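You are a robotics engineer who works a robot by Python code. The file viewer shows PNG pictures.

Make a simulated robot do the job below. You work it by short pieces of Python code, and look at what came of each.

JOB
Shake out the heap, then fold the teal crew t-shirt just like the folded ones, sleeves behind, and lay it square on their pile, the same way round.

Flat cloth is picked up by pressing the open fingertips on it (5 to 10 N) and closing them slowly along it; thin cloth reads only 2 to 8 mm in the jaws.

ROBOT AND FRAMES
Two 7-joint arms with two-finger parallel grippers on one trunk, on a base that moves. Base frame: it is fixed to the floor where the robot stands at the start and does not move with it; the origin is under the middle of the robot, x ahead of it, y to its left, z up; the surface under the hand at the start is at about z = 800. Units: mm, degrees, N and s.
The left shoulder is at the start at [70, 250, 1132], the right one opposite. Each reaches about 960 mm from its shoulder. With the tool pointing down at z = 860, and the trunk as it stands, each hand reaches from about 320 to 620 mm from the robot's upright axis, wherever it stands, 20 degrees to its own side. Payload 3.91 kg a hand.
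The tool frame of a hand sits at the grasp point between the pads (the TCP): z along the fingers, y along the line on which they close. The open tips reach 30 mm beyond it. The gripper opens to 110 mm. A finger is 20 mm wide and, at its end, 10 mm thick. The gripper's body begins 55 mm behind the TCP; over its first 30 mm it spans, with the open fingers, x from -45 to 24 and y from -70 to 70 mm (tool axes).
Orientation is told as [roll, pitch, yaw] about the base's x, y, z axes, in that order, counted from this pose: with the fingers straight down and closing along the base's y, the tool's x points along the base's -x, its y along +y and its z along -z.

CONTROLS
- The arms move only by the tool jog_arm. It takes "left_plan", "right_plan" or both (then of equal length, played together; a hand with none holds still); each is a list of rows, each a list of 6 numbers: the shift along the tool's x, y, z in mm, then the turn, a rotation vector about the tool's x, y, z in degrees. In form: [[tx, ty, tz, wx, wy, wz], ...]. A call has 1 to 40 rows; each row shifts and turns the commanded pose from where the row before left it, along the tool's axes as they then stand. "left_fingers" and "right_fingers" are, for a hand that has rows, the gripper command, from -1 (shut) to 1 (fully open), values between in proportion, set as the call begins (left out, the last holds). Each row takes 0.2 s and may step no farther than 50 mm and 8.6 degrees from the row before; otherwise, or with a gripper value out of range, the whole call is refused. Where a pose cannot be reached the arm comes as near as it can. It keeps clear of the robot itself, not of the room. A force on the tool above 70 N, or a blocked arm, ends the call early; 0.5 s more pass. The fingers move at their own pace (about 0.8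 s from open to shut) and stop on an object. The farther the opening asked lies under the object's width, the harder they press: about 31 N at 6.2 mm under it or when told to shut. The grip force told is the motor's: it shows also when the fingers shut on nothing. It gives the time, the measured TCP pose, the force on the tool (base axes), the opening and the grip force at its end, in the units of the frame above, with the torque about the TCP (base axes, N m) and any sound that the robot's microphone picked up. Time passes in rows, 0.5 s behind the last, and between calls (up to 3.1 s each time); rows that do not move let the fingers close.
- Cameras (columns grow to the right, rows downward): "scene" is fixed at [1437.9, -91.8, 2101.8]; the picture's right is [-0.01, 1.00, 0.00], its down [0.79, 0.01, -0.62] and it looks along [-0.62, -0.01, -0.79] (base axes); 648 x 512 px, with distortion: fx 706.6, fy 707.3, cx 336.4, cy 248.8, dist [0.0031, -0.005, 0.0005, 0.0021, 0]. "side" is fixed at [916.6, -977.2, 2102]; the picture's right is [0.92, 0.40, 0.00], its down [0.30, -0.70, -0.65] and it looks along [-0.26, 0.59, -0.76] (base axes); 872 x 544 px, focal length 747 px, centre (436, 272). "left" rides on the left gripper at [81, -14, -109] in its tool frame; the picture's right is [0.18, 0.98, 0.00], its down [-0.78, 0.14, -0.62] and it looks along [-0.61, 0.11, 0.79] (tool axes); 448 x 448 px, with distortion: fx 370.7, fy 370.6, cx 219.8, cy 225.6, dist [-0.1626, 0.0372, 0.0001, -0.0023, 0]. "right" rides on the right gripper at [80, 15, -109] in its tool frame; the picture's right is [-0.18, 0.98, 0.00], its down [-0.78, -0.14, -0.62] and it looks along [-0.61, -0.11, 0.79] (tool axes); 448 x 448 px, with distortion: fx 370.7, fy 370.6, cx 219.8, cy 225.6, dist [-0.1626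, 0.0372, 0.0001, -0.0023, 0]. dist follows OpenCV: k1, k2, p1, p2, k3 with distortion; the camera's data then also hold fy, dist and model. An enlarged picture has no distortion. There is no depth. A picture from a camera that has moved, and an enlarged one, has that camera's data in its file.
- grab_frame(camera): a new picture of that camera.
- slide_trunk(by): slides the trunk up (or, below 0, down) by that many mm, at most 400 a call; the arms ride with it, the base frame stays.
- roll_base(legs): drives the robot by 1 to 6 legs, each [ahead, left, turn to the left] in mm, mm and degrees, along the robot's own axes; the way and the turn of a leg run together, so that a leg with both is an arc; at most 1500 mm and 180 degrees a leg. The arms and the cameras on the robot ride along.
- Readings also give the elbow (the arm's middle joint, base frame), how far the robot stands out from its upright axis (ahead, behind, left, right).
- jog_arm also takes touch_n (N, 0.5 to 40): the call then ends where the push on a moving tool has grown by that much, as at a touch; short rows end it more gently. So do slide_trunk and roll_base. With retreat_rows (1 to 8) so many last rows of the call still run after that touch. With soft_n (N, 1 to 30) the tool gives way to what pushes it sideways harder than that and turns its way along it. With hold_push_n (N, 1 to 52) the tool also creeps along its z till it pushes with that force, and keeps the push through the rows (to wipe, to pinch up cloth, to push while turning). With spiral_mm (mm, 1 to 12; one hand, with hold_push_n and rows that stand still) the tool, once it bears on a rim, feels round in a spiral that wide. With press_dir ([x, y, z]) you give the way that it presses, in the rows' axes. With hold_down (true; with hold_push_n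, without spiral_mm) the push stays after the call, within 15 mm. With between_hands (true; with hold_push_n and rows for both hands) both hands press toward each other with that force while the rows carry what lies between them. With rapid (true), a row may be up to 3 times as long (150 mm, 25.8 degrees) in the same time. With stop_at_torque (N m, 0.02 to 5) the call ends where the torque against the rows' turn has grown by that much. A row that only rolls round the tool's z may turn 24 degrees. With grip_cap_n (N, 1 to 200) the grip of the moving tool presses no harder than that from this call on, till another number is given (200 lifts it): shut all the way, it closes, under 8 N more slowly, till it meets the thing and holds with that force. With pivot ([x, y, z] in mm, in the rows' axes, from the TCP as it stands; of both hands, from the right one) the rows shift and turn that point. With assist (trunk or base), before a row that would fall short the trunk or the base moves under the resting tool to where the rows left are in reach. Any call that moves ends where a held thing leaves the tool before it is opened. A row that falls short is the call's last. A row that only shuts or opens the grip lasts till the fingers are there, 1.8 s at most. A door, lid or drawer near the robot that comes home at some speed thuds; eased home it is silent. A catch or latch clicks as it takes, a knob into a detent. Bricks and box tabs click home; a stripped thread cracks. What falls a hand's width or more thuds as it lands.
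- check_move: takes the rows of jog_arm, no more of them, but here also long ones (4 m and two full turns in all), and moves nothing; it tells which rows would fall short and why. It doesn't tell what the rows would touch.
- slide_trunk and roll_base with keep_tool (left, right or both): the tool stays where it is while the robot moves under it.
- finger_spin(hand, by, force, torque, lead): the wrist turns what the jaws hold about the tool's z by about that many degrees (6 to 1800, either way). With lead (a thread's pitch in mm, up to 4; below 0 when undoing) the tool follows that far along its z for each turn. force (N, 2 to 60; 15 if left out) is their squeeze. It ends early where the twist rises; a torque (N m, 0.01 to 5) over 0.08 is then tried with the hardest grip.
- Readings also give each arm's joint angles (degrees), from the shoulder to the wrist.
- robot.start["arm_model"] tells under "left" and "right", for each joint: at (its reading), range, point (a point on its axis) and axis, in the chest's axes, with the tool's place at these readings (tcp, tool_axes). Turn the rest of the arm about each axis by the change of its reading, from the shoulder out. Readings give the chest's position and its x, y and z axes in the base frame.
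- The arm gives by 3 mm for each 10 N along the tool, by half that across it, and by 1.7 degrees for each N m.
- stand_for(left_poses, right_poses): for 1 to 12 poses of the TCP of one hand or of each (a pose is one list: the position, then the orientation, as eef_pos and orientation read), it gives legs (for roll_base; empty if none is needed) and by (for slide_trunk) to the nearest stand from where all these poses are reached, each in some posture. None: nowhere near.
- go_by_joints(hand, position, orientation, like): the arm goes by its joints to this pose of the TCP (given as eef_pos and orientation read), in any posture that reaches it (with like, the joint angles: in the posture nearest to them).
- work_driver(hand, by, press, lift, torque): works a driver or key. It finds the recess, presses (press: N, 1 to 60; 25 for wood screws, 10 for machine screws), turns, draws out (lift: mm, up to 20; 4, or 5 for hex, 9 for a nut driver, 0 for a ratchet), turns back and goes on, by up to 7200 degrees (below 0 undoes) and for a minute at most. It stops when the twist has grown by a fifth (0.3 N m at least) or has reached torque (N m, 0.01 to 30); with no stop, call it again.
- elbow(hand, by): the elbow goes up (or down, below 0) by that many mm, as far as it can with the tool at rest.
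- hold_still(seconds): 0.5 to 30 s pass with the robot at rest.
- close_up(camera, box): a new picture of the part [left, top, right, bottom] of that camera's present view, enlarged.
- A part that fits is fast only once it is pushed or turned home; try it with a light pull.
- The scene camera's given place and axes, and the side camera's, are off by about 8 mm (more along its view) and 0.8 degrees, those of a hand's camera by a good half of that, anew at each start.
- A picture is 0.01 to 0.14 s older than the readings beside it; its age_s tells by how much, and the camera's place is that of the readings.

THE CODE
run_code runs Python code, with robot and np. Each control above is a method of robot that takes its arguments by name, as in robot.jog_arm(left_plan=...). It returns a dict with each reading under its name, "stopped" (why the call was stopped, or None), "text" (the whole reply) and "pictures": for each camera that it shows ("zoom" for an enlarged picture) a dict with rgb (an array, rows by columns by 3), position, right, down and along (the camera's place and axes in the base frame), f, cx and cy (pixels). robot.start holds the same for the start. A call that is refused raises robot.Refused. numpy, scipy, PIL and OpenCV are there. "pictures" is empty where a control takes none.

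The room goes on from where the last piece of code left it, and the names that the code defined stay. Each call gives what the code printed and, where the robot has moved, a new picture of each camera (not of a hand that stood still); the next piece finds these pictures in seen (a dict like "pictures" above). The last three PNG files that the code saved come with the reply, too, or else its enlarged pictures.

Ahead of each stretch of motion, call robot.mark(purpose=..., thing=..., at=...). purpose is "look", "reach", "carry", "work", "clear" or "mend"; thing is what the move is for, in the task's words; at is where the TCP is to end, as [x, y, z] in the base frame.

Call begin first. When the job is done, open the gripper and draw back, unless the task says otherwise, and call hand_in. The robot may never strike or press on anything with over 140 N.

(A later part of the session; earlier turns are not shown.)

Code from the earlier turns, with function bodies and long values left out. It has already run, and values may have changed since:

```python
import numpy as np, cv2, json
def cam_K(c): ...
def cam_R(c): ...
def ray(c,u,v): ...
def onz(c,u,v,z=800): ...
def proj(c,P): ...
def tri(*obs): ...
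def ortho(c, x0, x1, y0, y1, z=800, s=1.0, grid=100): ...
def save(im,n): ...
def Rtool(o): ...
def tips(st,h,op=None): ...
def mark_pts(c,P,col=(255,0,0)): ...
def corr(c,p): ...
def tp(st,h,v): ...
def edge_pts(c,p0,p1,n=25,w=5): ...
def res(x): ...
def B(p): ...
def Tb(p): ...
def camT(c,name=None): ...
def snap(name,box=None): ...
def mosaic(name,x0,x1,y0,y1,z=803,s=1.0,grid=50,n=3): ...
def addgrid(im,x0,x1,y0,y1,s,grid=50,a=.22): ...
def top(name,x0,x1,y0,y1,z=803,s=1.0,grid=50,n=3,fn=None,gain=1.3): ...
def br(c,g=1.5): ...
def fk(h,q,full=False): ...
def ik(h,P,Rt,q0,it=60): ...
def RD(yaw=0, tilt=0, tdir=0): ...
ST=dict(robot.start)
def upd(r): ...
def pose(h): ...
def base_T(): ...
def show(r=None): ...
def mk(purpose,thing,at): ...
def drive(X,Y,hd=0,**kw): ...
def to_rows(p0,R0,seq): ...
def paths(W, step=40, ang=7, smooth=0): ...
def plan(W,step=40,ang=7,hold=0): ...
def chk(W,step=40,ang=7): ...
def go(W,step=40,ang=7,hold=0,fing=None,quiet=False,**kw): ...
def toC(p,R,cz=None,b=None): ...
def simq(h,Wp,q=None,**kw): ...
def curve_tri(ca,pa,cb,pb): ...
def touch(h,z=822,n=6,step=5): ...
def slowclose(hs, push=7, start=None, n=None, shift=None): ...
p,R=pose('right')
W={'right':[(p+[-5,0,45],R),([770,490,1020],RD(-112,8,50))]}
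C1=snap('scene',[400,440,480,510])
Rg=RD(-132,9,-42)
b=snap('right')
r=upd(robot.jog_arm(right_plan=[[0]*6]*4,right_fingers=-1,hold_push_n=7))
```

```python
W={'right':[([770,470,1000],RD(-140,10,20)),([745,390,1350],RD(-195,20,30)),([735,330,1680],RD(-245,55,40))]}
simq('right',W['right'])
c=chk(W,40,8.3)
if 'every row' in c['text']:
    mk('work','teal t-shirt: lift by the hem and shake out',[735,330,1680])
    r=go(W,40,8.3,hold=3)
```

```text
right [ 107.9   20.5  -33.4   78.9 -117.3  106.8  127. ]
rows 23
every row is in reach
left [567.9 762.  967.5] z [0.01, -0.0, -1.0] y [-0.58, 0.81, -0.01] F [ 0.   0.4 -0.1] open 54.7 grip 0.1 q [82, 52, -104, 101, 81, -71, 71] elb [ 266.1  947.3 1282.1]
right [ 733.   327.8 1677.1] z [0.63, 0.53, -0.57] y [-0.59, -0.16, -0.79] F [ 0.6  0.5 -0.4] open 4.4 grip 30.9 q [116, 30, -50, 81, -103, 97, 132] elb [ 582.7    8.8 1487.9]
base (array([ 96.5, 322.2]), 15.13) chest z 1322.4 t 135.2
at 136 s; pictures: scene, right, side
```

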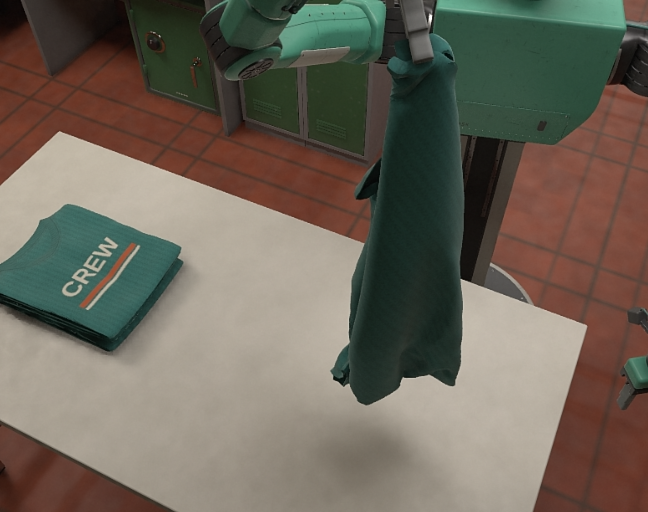

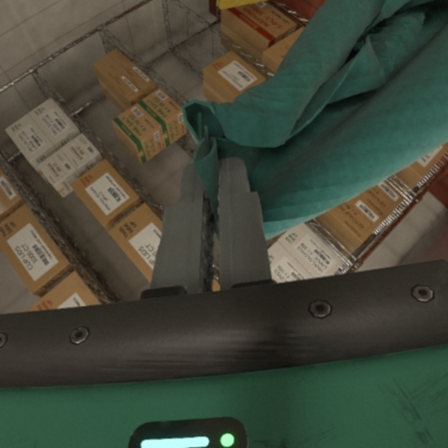

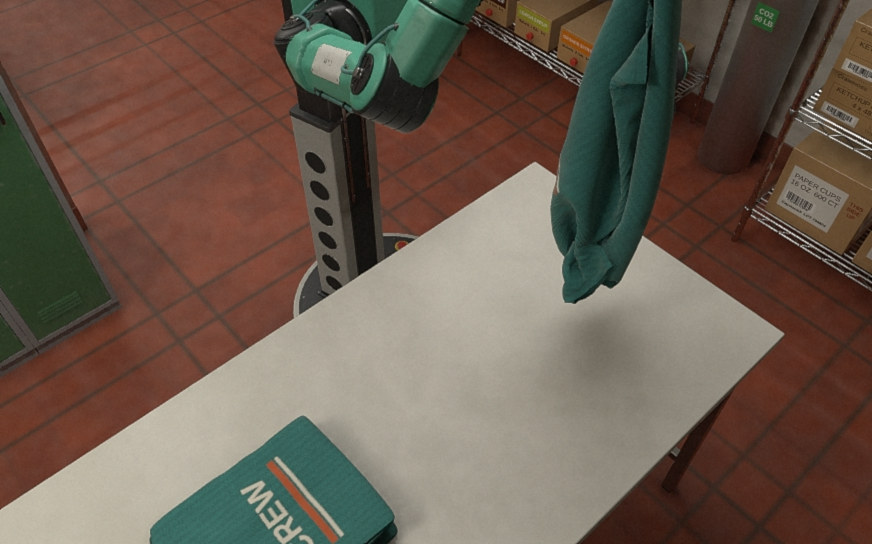

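```python
A1=snap('scene',[310,290,480,420]);A2=snap('side',[500,150,720,315]);A3=snap('scene',[300,20,520,300])
save(br(A1,2.2),'a.png');save(br(A2,2.1),'b.png');save(br(A3,2.1),'c.png')
```

```text
at 136 s; pictures: a.png, b.png, c.png
```

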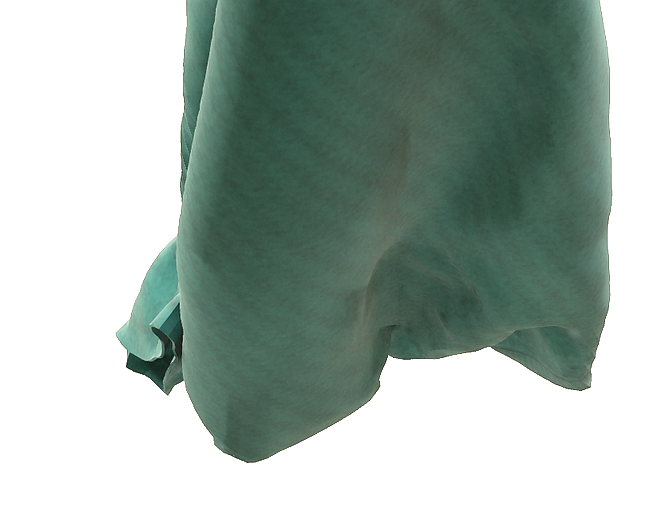

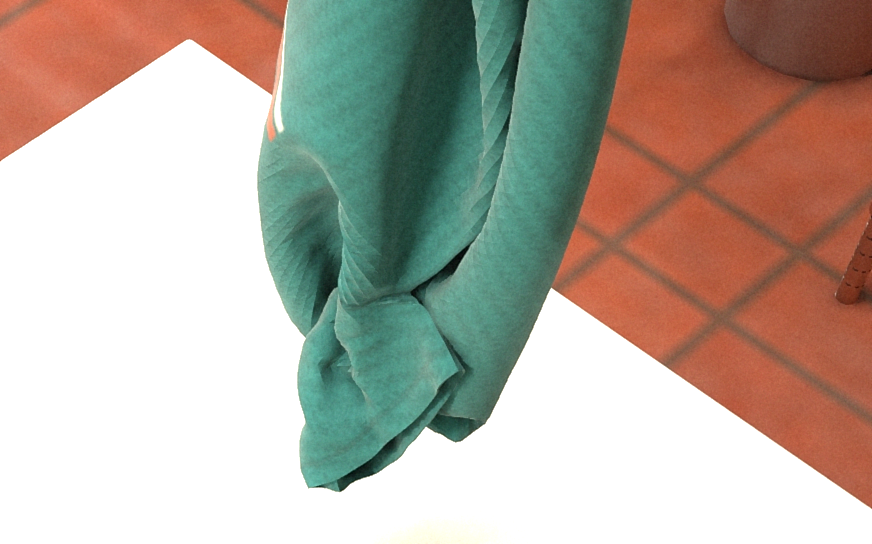

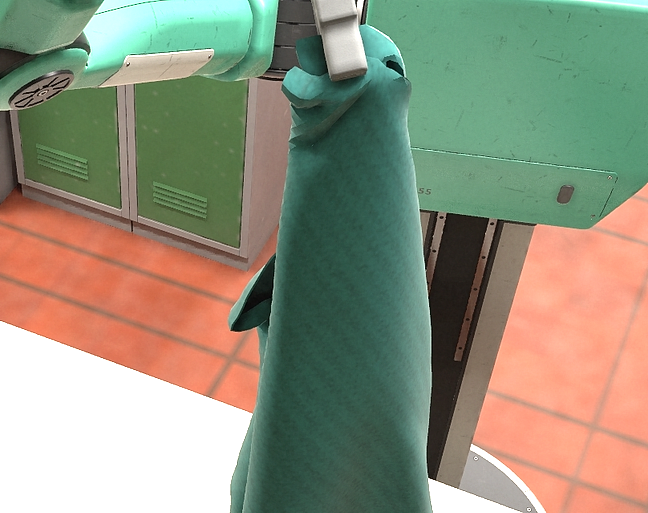

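```python
print(tri((A1,245,460),(A2,462,440)),tri((A1,128,365),(A2,310,487)))
p,R=pose('right')
seq=[(p+np.array(d,float),R) for d in ([0,0,-140],[0,0,-140],[0,0,5],[0,0,-140],[0,0,5],[0,0,-140],[0,0,5],[0,-60,-30],[0,50,-30],[0,-60,-30],[0,0,-30])]
r=upd(robot.jog_arm(right_plan=to_rows(p,R,seq)+[[0]*6]*4,rapid=True));show(r)
A1=snap('scene',[300,270,500,440]);A2=snap('side',[500,130,760,335])
save(br(A1,2.2),'a.png');save(br(A2,2.1),'b.png')
```

```text
(array([811.2, 347.3, 997.2]), [0.8, 0.8]) (array([769.8, 274. , 968. ]), [5.2, 5.2])
left [568.  761.9 967.4] z [0.01, -0.0, -1.0] y [-0.58, 0.81, -0.01] F [-0.   0.3  0.1] open 54.7 grip 0.1 q [82, 52, -104, 101, 81, -71, 71] elb [ 266.1  947.3 1282.1]
right [ 733.4  328.  1646.3] z [0.63, 0.53, -0.57] y [-0.59, -0.16, -0.79] F [ 0.5  0.6 -0.4] open 4.4 grip 30.9 q [112, 32, -49, 86, -103, 96, 134] elb [ 588.5   -4.  1466.8]
base (array([ 96.5, 322.2]), 15.13) chest z 1322.0 t 140.1
at 142 s; pictures: scene, right, side, a.png, b.png
```

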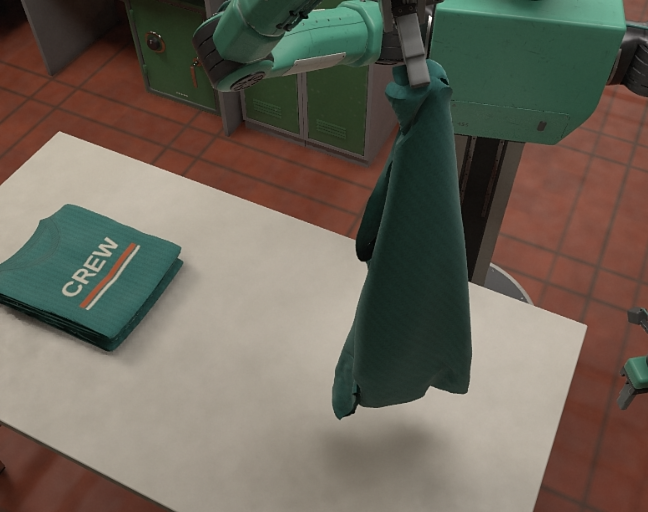

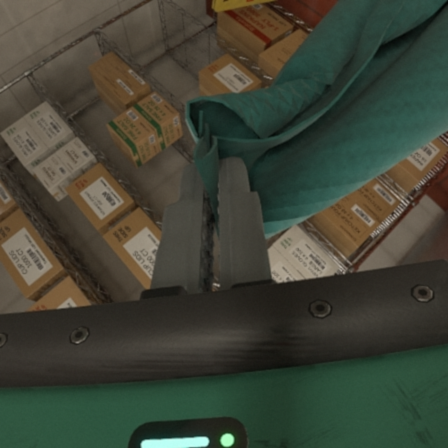

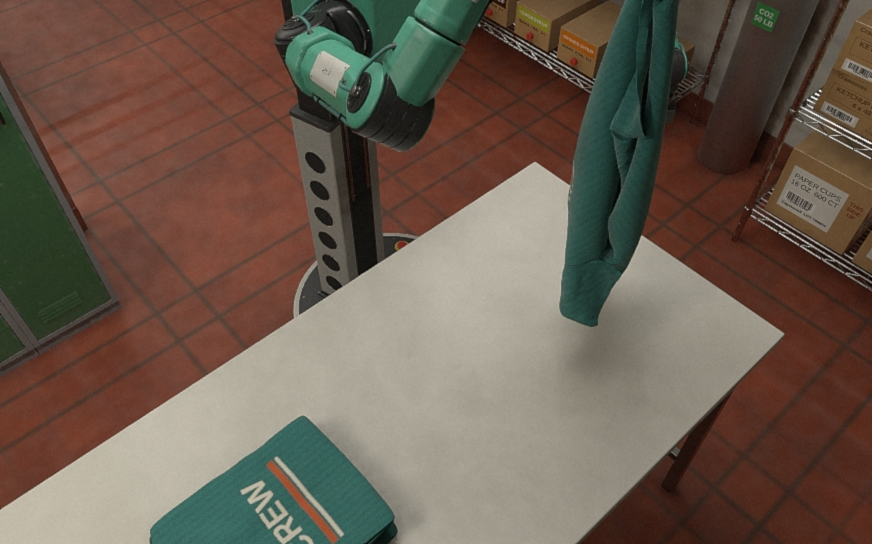

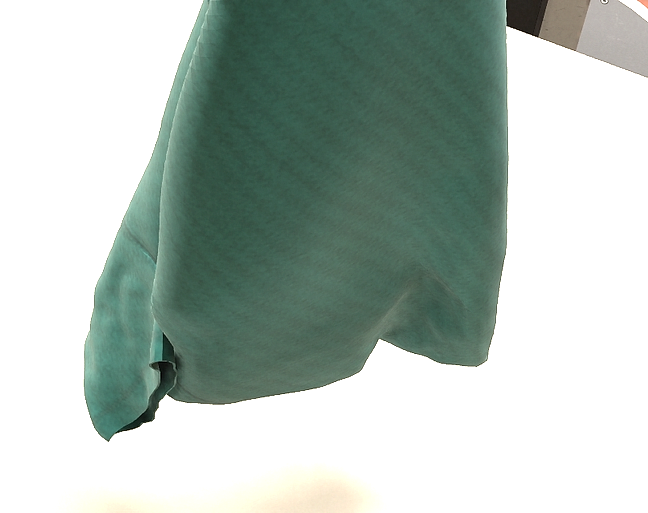

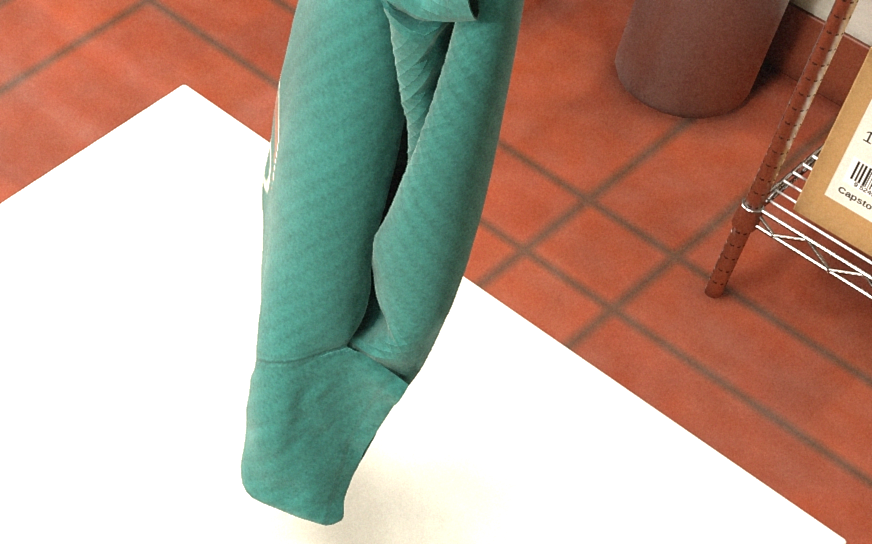

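```python
mk('reach','teal t-shirt sleeve',[640,370,1110])
r=drive(70,190,0);show(r)
W={'left':[([640,450,1040],RD(65,35,-70)),([630,370,1120],RD(110,85,-70))]}
simq('left',W['left'])
c=chk(W,40,8.3)
if 'every row' in c['text']:
    r=go(W,40,8.3,hold=1)
```

```text
left [639.9 487.4 967.8] z [0.01, -0.0, -1.0] y [-0.35, 0.94, -0.01] F [0.4 0.1 0. ] open 54.7 grip 0.0 q [82, 52, -104, 101, 81, -71, 71] elb [ 397.8  746.9 1281.9]
right [ 684.1   24.7 1646.3] z [0.74, 0.34, -0.57] y [-0.61, 0.0, -0.79] F [ 0.5  0.4 -1. ] open 4.4 grip 31.1 q [112, 32, -49, 86, -103, 96, 134] elb [ 457.2 -256.4 1466. ]
base (array([ 69.3, 191.1]), -0.16999999999999815) chest z 1321.7 t 144.6
left [ 47.2  63.1 -66.1 109.7 162.4 -25.7  82.5]
rows 15
every row is in reach
left [ 630.3  369.  1119.6] z [0.34, -0.94, -0.09] y [-0.94, -0.34, 0.0] F [-0.   0.1  0.1] open 54.7 grip 0.0 q [40, 62, -57, 111, 153, -26, 90] elb [ 281.3  786.9 1173. ]
right [ 684.4   26.2 1646.3] z [0.74, 0.34, -0.57] y [-0.61, 0.0, -0.79] F [ 0.8  0.6 -0.5] open 4.4 grip 31.1 q [112, 32, -50, 86, -103, 96, 134] elb [ 457.6 -254.9 1466. ]
base (array([ 69.4, 191.4]), -0.16999999999999815) chest z 1321.3 t 149.6
at 150 s; pictures: scene, right, left, side
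```

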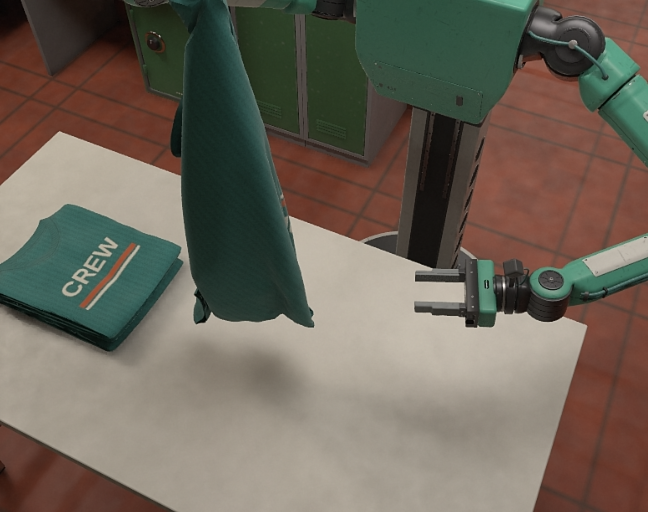

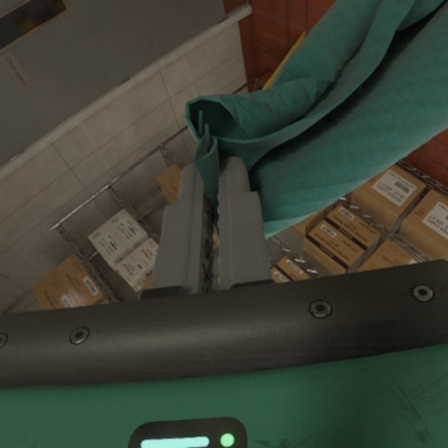

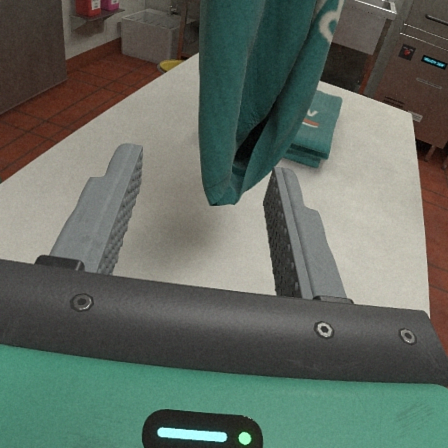

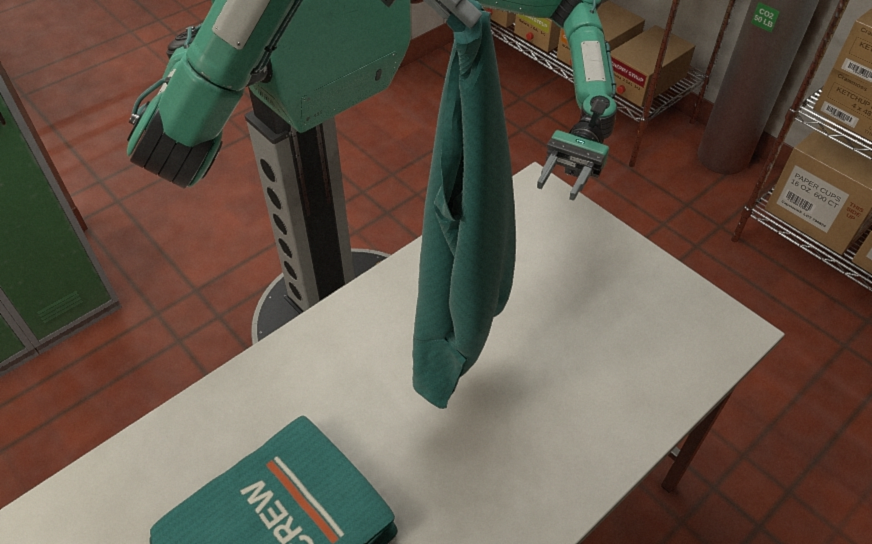

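```python
A1=snap('left',[170,90,300,220]);A2=snap('left',[180,0,350,170]);A3=snap('scene',[230,190,340,340])
save(br(A1,2.0),'a.png');save(br(A2,2.0),'b.png');save(br(A3,2.3),'c.png')
```

```text
at 154 s; pictures: a.png, b.png, c.png
```

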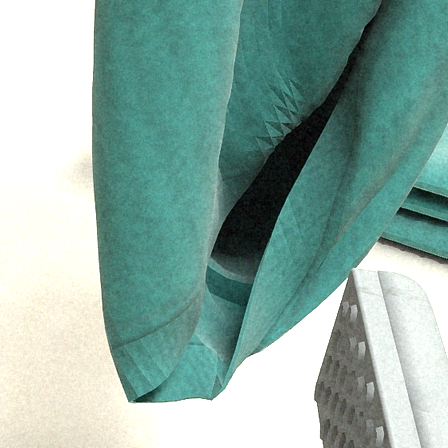

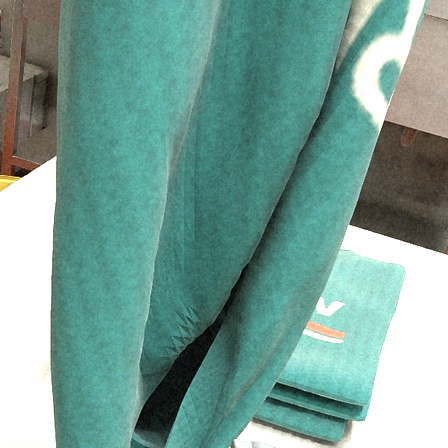

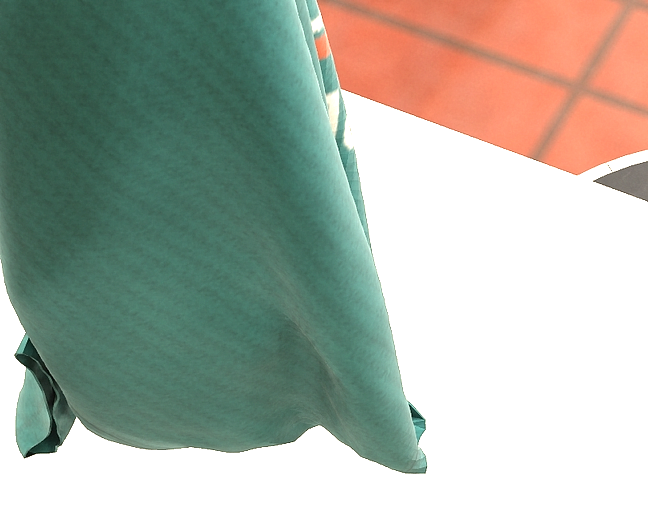

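```python
print('neck pt',tri((A1,215,398),(A3,424,425)),'back collar',tri((A1,130,400),(A3,422,470)))
mk('look','teal t-shirt sleeve',[640,330,1280])
W={'left':[([635,330,1280],RD(105,90,-75))]}
simq('left',W['left'])
r=go(W,40,hold=1)
A4=snap('left',[140,0,360,220]);A5=snap('left',[150,130,330,310]);save(br(A4,2.0),'a.png');save(br(A5,2.0),'b.png')
```

```text
neck pt (array([663.9, 160.4, 960.9]), [2.5, 2.5]) back collar (array([688.7, 171.6, 956.6]), [2.5, 2.5])
left [ 61.2  60.1 -61.1 113.9 150.8 -26.9 109.9]
left [ 633.9  330.  1280.7] z [0.25, -0.97, 0.0] y [-0.97, -0.25, 0.0] F [-0.   0.1 -0.2] open 54.7 grip 0.0 q [54, 58, -51, 115, 140, -29, 119] elb [ 331.   773.3 1200. ]
right [ 684.4   26.3 1646.4] z [0.74, 0.34, -0.57] y [-0.61, 0.0, -0.79] F [ 0.6  0.7 -0.6] open 4.4 grip 30.4 q [112, 32, -49, 86, -103, 96, 134] elb [ 456.9 -255.5 1466.9]
base (array([ 69.4, 191.4]), -0.16999999999999815) chest z 1322.0 t 155.7
at 157 s; pictures: scene, left, side, a.png, b.png
```

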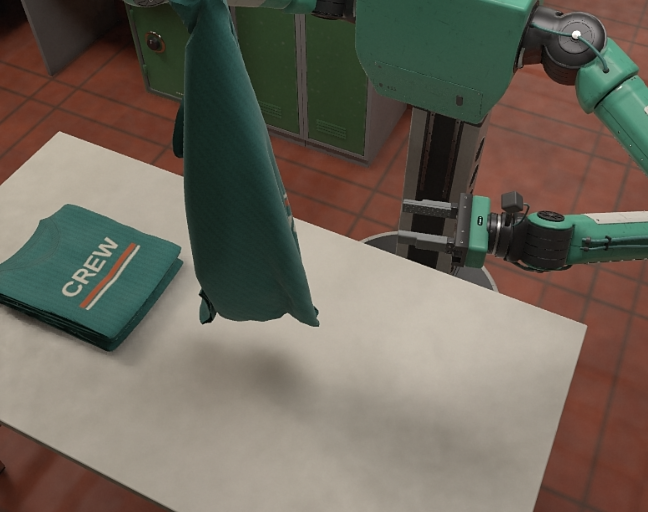

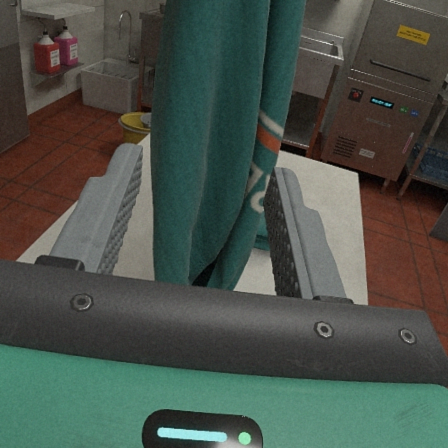

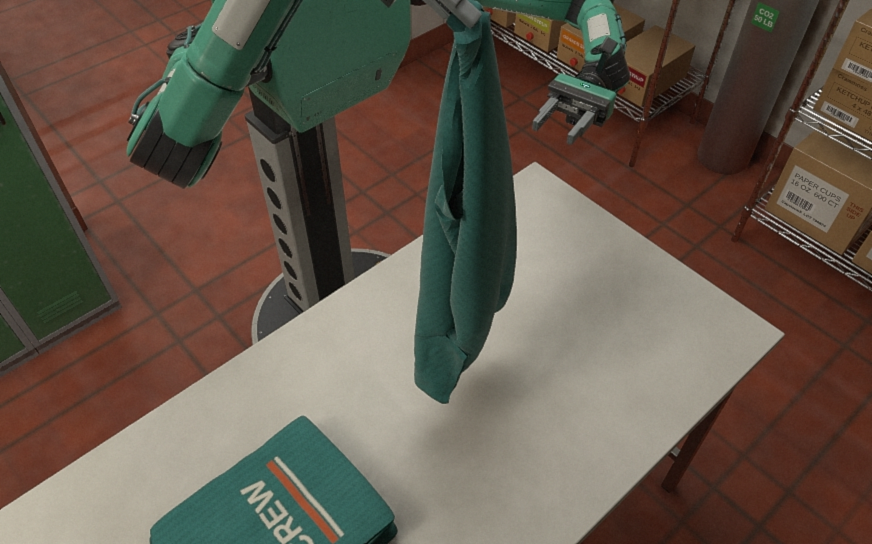

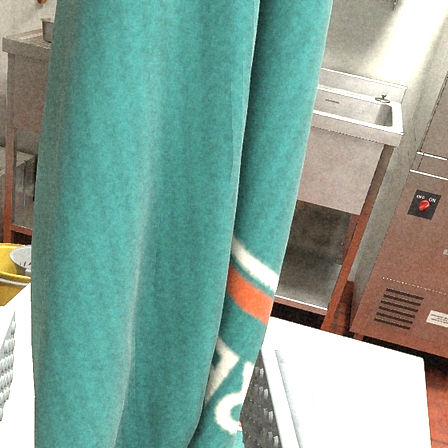

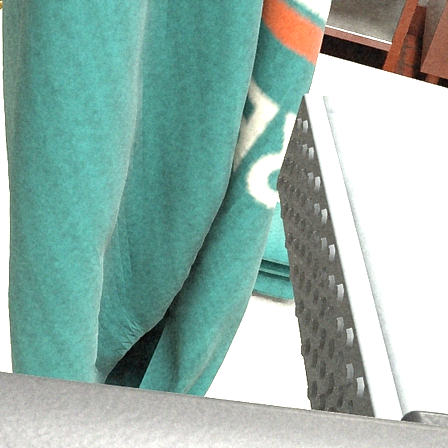

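```python
A1=snap('side',[385,110,515,260]);A2=snap('scene',[140,70,230,180]);A3=snap('side',[380,0,560,150])
save(br(A1,2.1),'a.png');save(br(A2,2.3),'b.png');save(br(A3,2.1),'c.png')
```

```text
at 157 s; pictures: a.png, b.png, c.png
```

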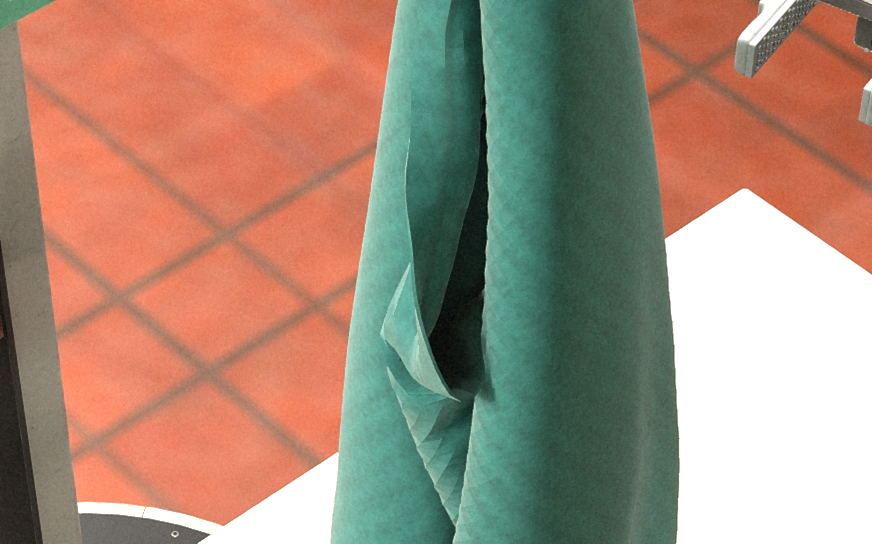

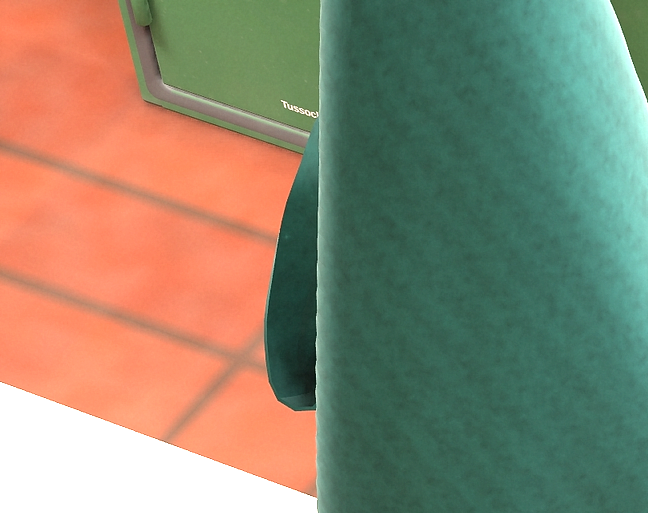

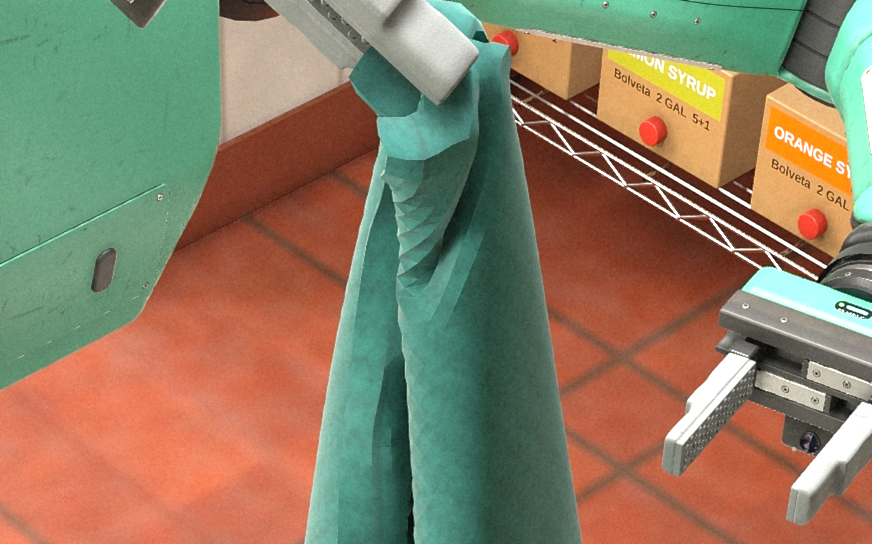

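```python
print(tri((A1,460,400),(A2,300,410)),tri((A1,410,265),(A2,268,330)))
W={'right':[([690,40,1630],RD(-160,50,20)),([690,60,1620],RD(-72,48,15))],'left':[([660,340,1290],RD(98,88,-82)),([700,330,1300],RD(90,85,-90))]}
for h in W: simq(h,W[h])
c=chk(W,40,8.3)
if 'every row' in c['text']:
    mk('reach','teal t-shirt, second hem corner',[700,330,1300])
    r=go(W,40,8.3,hold=4)
```

```text
(array([ 741.6,  -17.7, 1368.7]), [0.6, 0.6]) (array([ 729.7,  -21.9, 1411.8]), [17.1, 17.1])
right [119.7  29.2 -65.4  83.9 -99.7  95.2 -52.6]
left [ 64.1  45.9 -52.4  91.5 143.2 -57.1 115.4]
rows 24
every row is in reach
left [ 699.9  330.1 1299.1] z [0.0, -1.0, -0.09] y [-1.0, -0.0, 0.0] F [0.2 0.1 0.1] open 54.7 grip 0.2 q [64, 47, -52, 93, 143, -56, 116] elb [ 404.2  721.3 1207. ]
right [ 689.9   59.6 1620. ] z [0.72, 0.19, -0.67] y [0.63, 0.22, 0.74] F [-0.7 -1.  -3.3] open 4.1 grip 30.9 q [120, 30, -65, 85, -100, 96, -52] elb [ 443.2 -240.4 1510. ]
base (array([ 69.4, 191.4]), -0.16999999999999815) chest z 1322.0 t 162.6
at 163 s; pictures: scene, right, left, side
```

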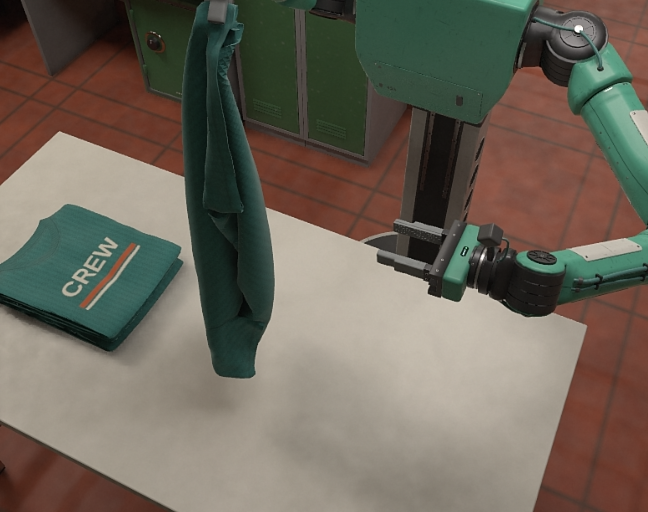

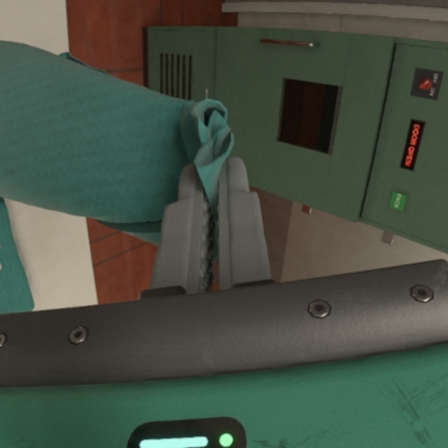

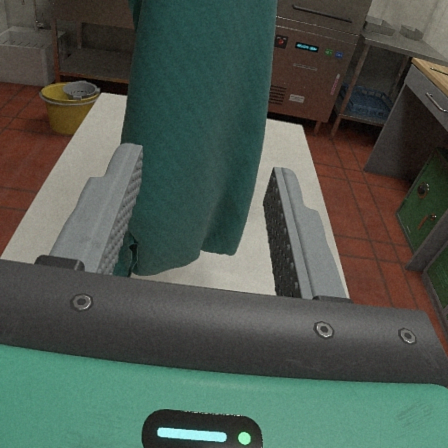

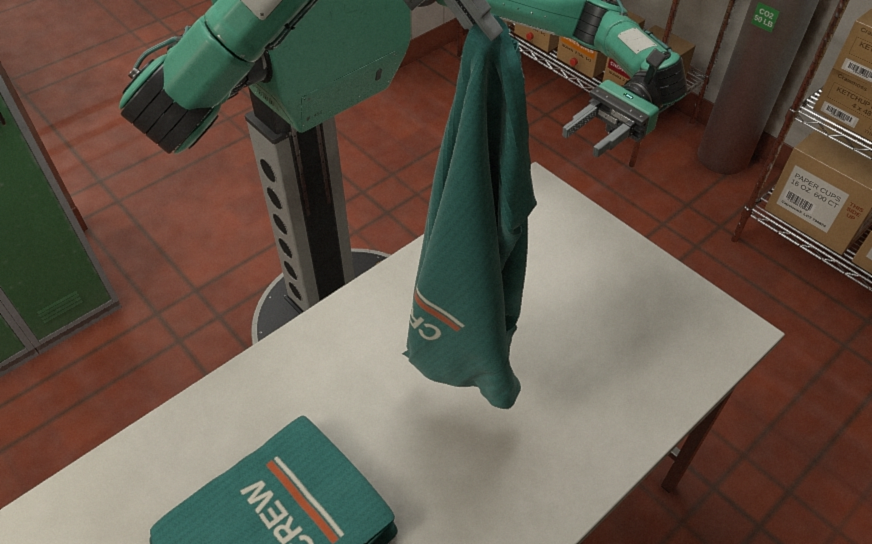

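```python
A1=snap('scene',[170,130,290,260]);A2=snap('side',[470,130,590,270]);A3=snap('scene',[150,0,310,140])
save(br(A1,2.3),'a.png');save(br(A2,2.1),'b.png');save(br(A3,2.1),'c.png')
```

```text
at 163 s; pictures: a.png, b.png, c.png
```

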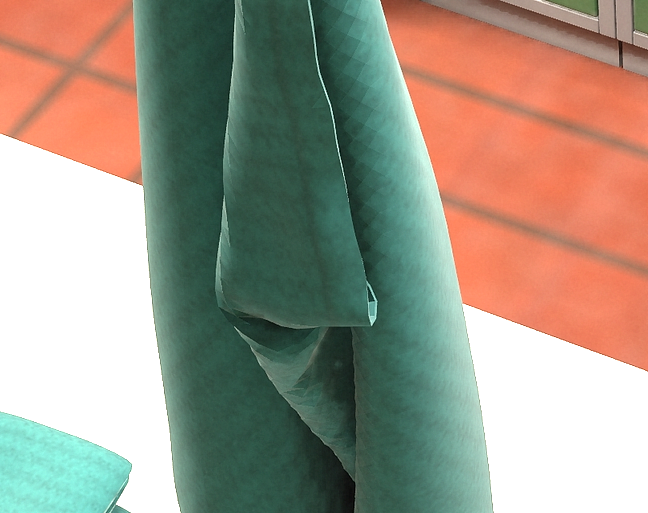

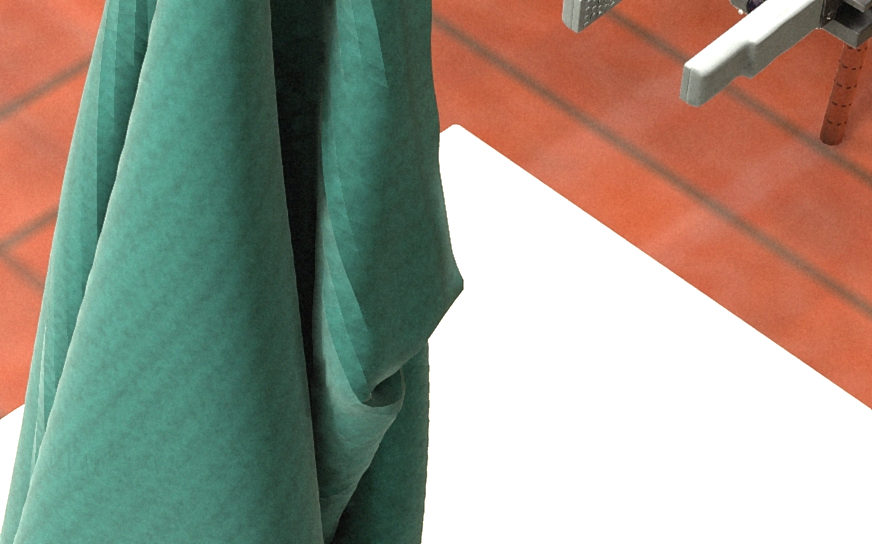

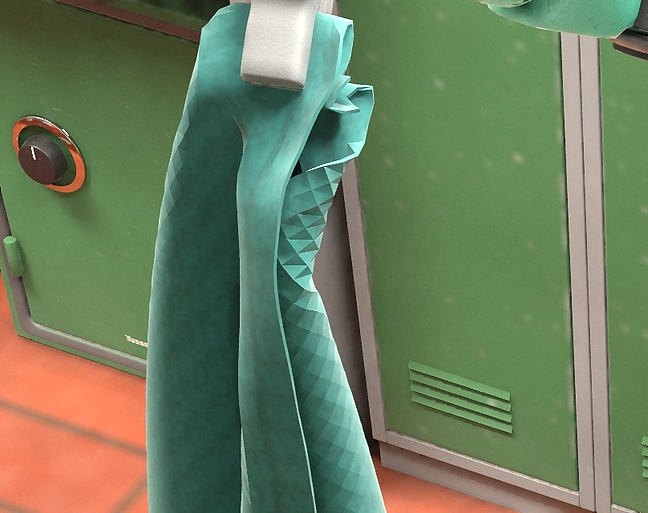

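```python
print('flap',tri((A1,372,322),(A2,462,285)))
A1=snap('scene',[170,280,310,390]);A2=snap('side',[380,290,570,415]);A3=snap('left',[100,170,260,300])
save(br(A1,2.3),'a.png');save(br(A2,2.1),'b.png');save(br(A3,2.1),'c.png')
```

```text
flap (array([ 776.3,  106.6, 1344.4]), [0.4, 0.4])
at 163 s; pictures: a.png, b.png, c.png
```

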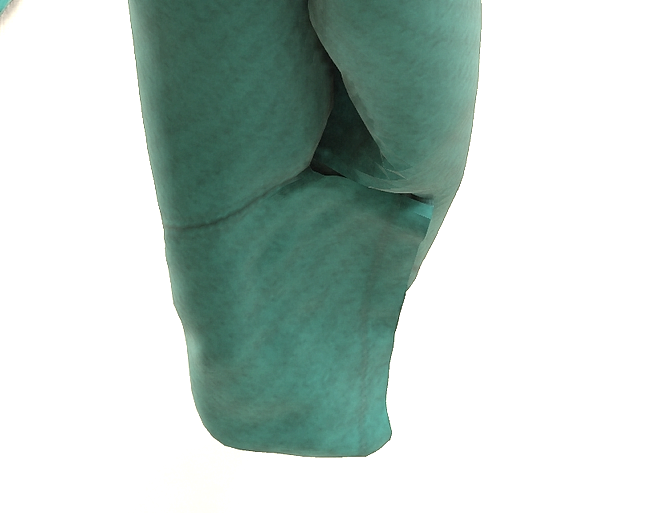

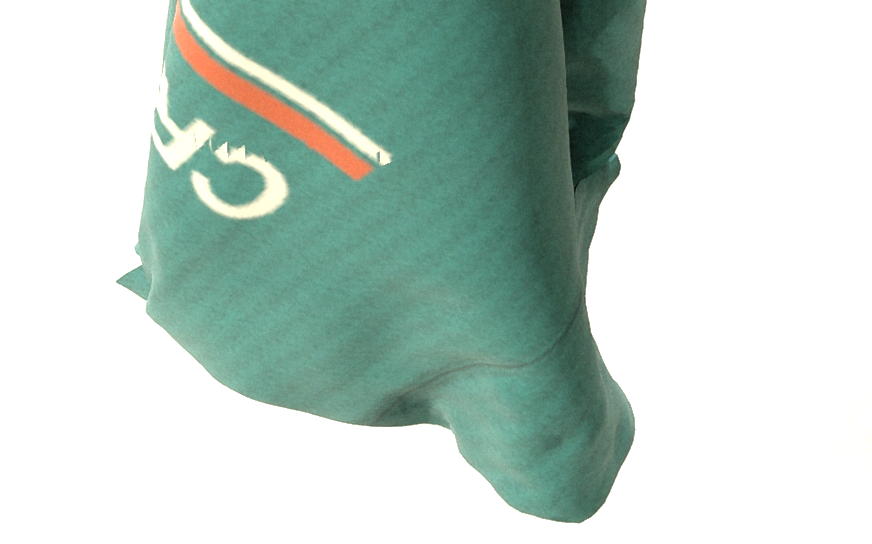

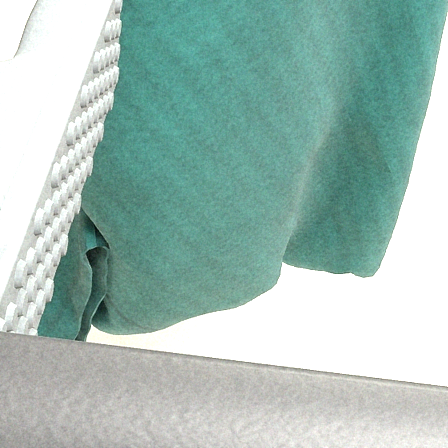

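```python
print('cuff low',tri((A1,385,450),(A2,635,440)),'bottom',tri((A1,225,448),(A2,580,520)),'cuff top',tri((A1,430,212),(A2,618,162)))
print('armpit',tri((A1,315,172),(A2,585,305)),'armhole',tri((A1,170,228),(A2,510,368)))
print(tri((A1,432,205),(A3,92,248)))
```

```text
cuff low (array([807.1,  95.3, 889.7]), [7.1, 7.1]) bottom (array([832.5,  40.9, 905. ]), [1.1, 1.1]) cuff top (array([ 769. ,  110. , 1034.2]), [2.4, 2.4])
armpit (array([ 788.5,   59.6, 1029.6]), [19.0, 19.0]) armhole (array([ 806.7,   16. , 1018.4]), [1.4, 1.4])
(array([ 771.1,  114.7, 1047.9]), [0.6, 0.6])
at 163 s; pictures: none, as the robot has not moved
```

```python
Rg=RD(108,76,-72)
W={'left':[([755,235,1020],RD(104,78,-76)),([775,180,958],Rg)]}
simq('left',W['left']+[([805,85,932],Rg)])
c=chk({'left':W['left']+[([805,85,932],Rg)]},42)
if 'every row' in c['text']:
    mk('reach','teal t-shirt sleeve',[805,85,932])
    r=go(W,42,fing={'left':64},hold=1)
    A4=snap('left');A1=snap('scene',[170,280,310,390]);A2=snap('side',[420,310,570,415]);save(br(A4,1.7),'a.png');save(br(A1,2.3),'b.png');save(br(A2,2.1),'c.png')
```

```text
left [ 49.3   5.2 -61.1  46.8 128.2 -35.   88.7]
rows 14
every row is in reach
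left [776.5 181.4 959. ] z [0.3, -0.92, -0.24] y [-0.95, -0.31, -0.0] F [ 0.1 -0.   0.1] open 63.7 grip 0.0 q [47, 22, -63, 68, 128, -32, 97] elb [ 423.5  577.  1072.1]
right [ 689.8   58.5 1619.8] z [0.72, 0.19, -0.67] y [0.63, 0.22, 0.74] F [-0.4 -1.2 -3.2] open 4.1 grip 31.0 q [120, 30, -65, 85, -99, 96, -52] elb [ 443.2 -240.4 1510. ]
base (array([ 69.4, 191.4]), -0.16999999999999815) chest z 1321.8 t 166.6
at 167 s; pictures: scene, left, side, a.png, b.png, c.png
```

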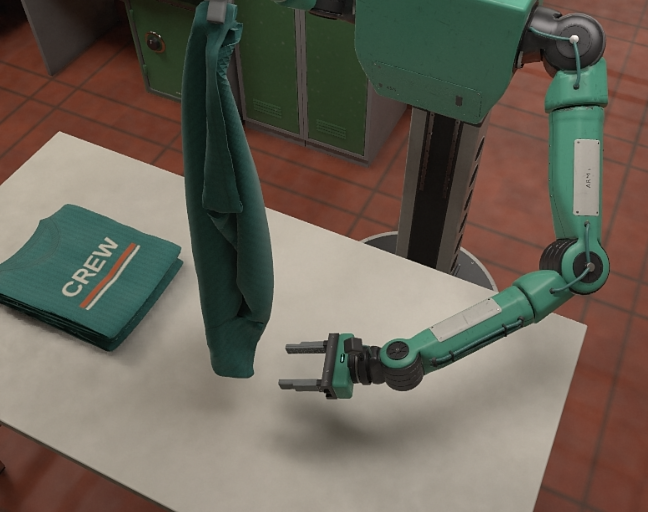

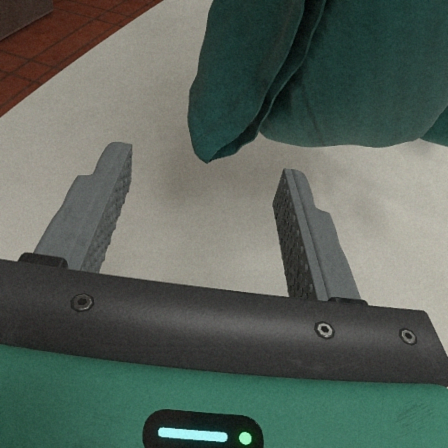

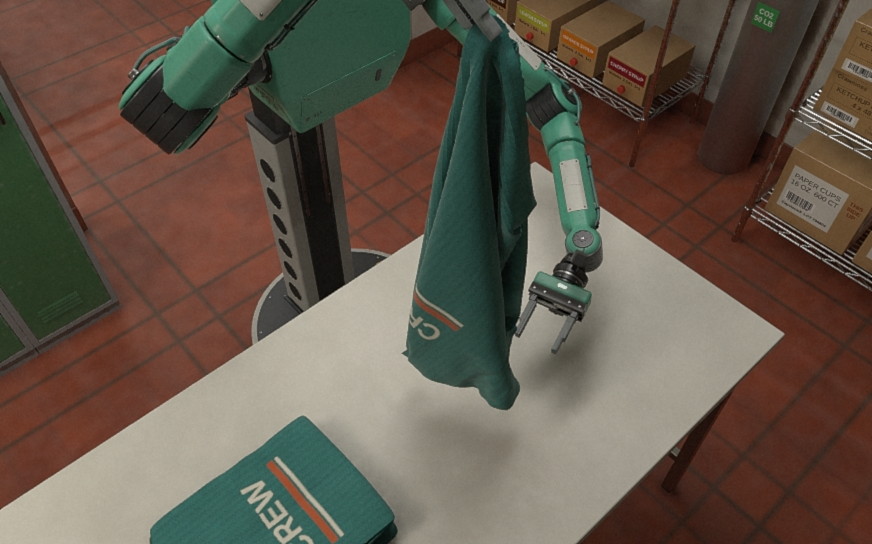

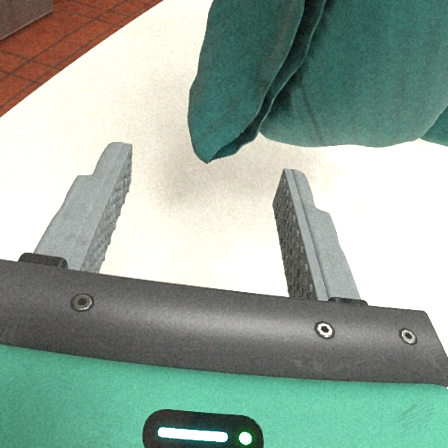

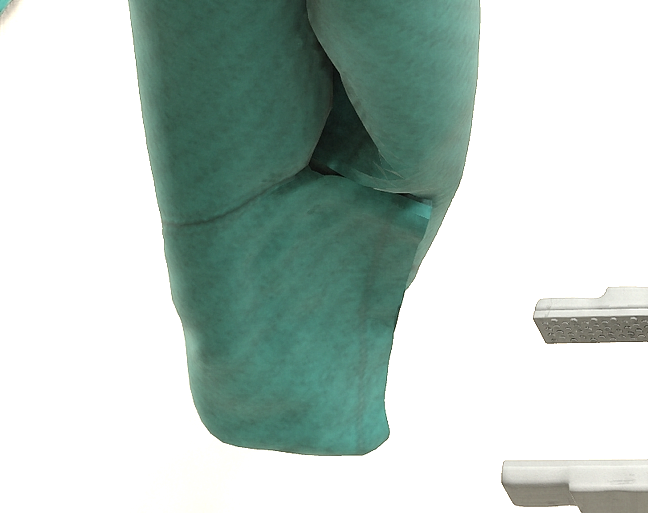

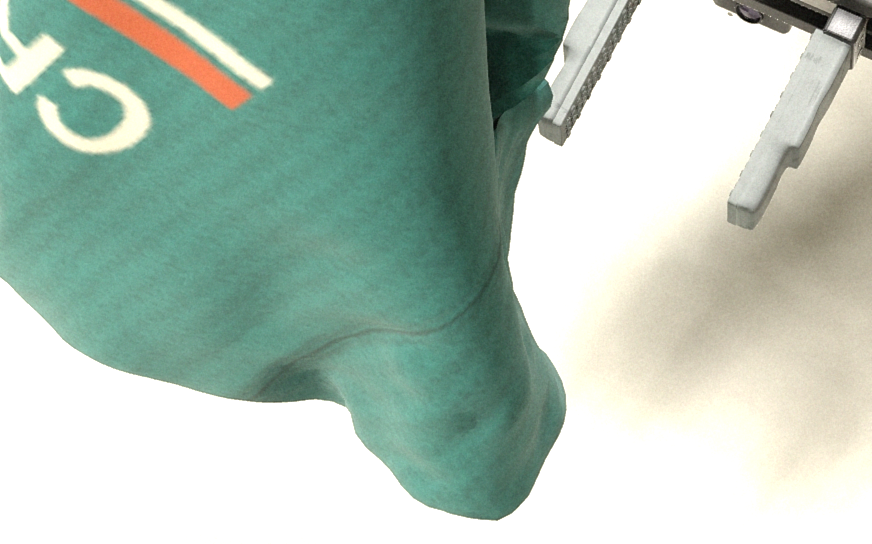

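```python
print(tri((A4,208,162),(A1,385,445)))
curve_tri(A4,[(208,162),(250,130),(275,85),(295,40),(305,0)],A1,[(365,455),(388,438),(386,400),(392,340),(405,290),(432,205)])
curve_tri(A4,[(190,120),(196,70),(210,10)],A2,[(500,518),(540,470),(565,405),(555,365),(530,330),(508,275)])
```

```text
(array([806.4, 101.2, 908.5]), [0.8, 0.8])
(208, 162) (array([809.2,  92.3, 899.3]), [0.1, 0.1])
(250, 130) (array([788. ,  95. , 936.8]), [0.0, 0.0])
(275, 85) (array([781.8,  98.5, 970.6]), [0.1, 0.1])
(295, 40) (array([778.5, 103.8, 997.9]), [0.1, 0.1])
(305, 0) (array([ 779.2,  108.6, 1016.9]), [0.1, 0.1])
(190, 120) (array([831.1,  64.2, 906.3]), [3.7, 3.7])
(196, 70) (array([839.2,  49.2, 935.4]), [1.5, 1.5])
(210, 10) (array([835.2,  55.8, 979.8]), [0.0, 0.0])
at 167 s; pictures: none, as the robot has not moved
```

```python
Rg=RD(113,76,-67)
r=go({'left':[([787,135,938],Rg),([808,86,925],Rg)]},[26,18],hold=1,quiet=True)
a=snap('left');save(br(a,1.7),'a.png')
r=upd(robot.jog_arm(left_plan=[[0]*6]*2,left_fingers=-1));show(r)
```

```text
left [807.3  85.9 924. ] z [0.38, -0.89, -0.25] y [-0.92, -0.39, -0.0] F [0.  0.  0.3] open 3.2 grip 31.0 q [48, 7, -63, 52, 127, -27, 92] elb [ 443.8  473.  1060.8]
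right [ 690.    57.9 1619.8] z [0.72, 0.19, -0.67] y [0.63, 0.22, 0.74] F [-0.4 -1.2 -3.2] open 4.1 grip 30.8 q [120, 30, -65, 85, -99, 96, -52] elb [ 443.3 -240.5 1509.1]
base (array([ 69.4, 191.4]), -0.16999999999999815) chest z 1321.6 t 170.4
at 171 s; pictures: scene, left, side, a.png
```

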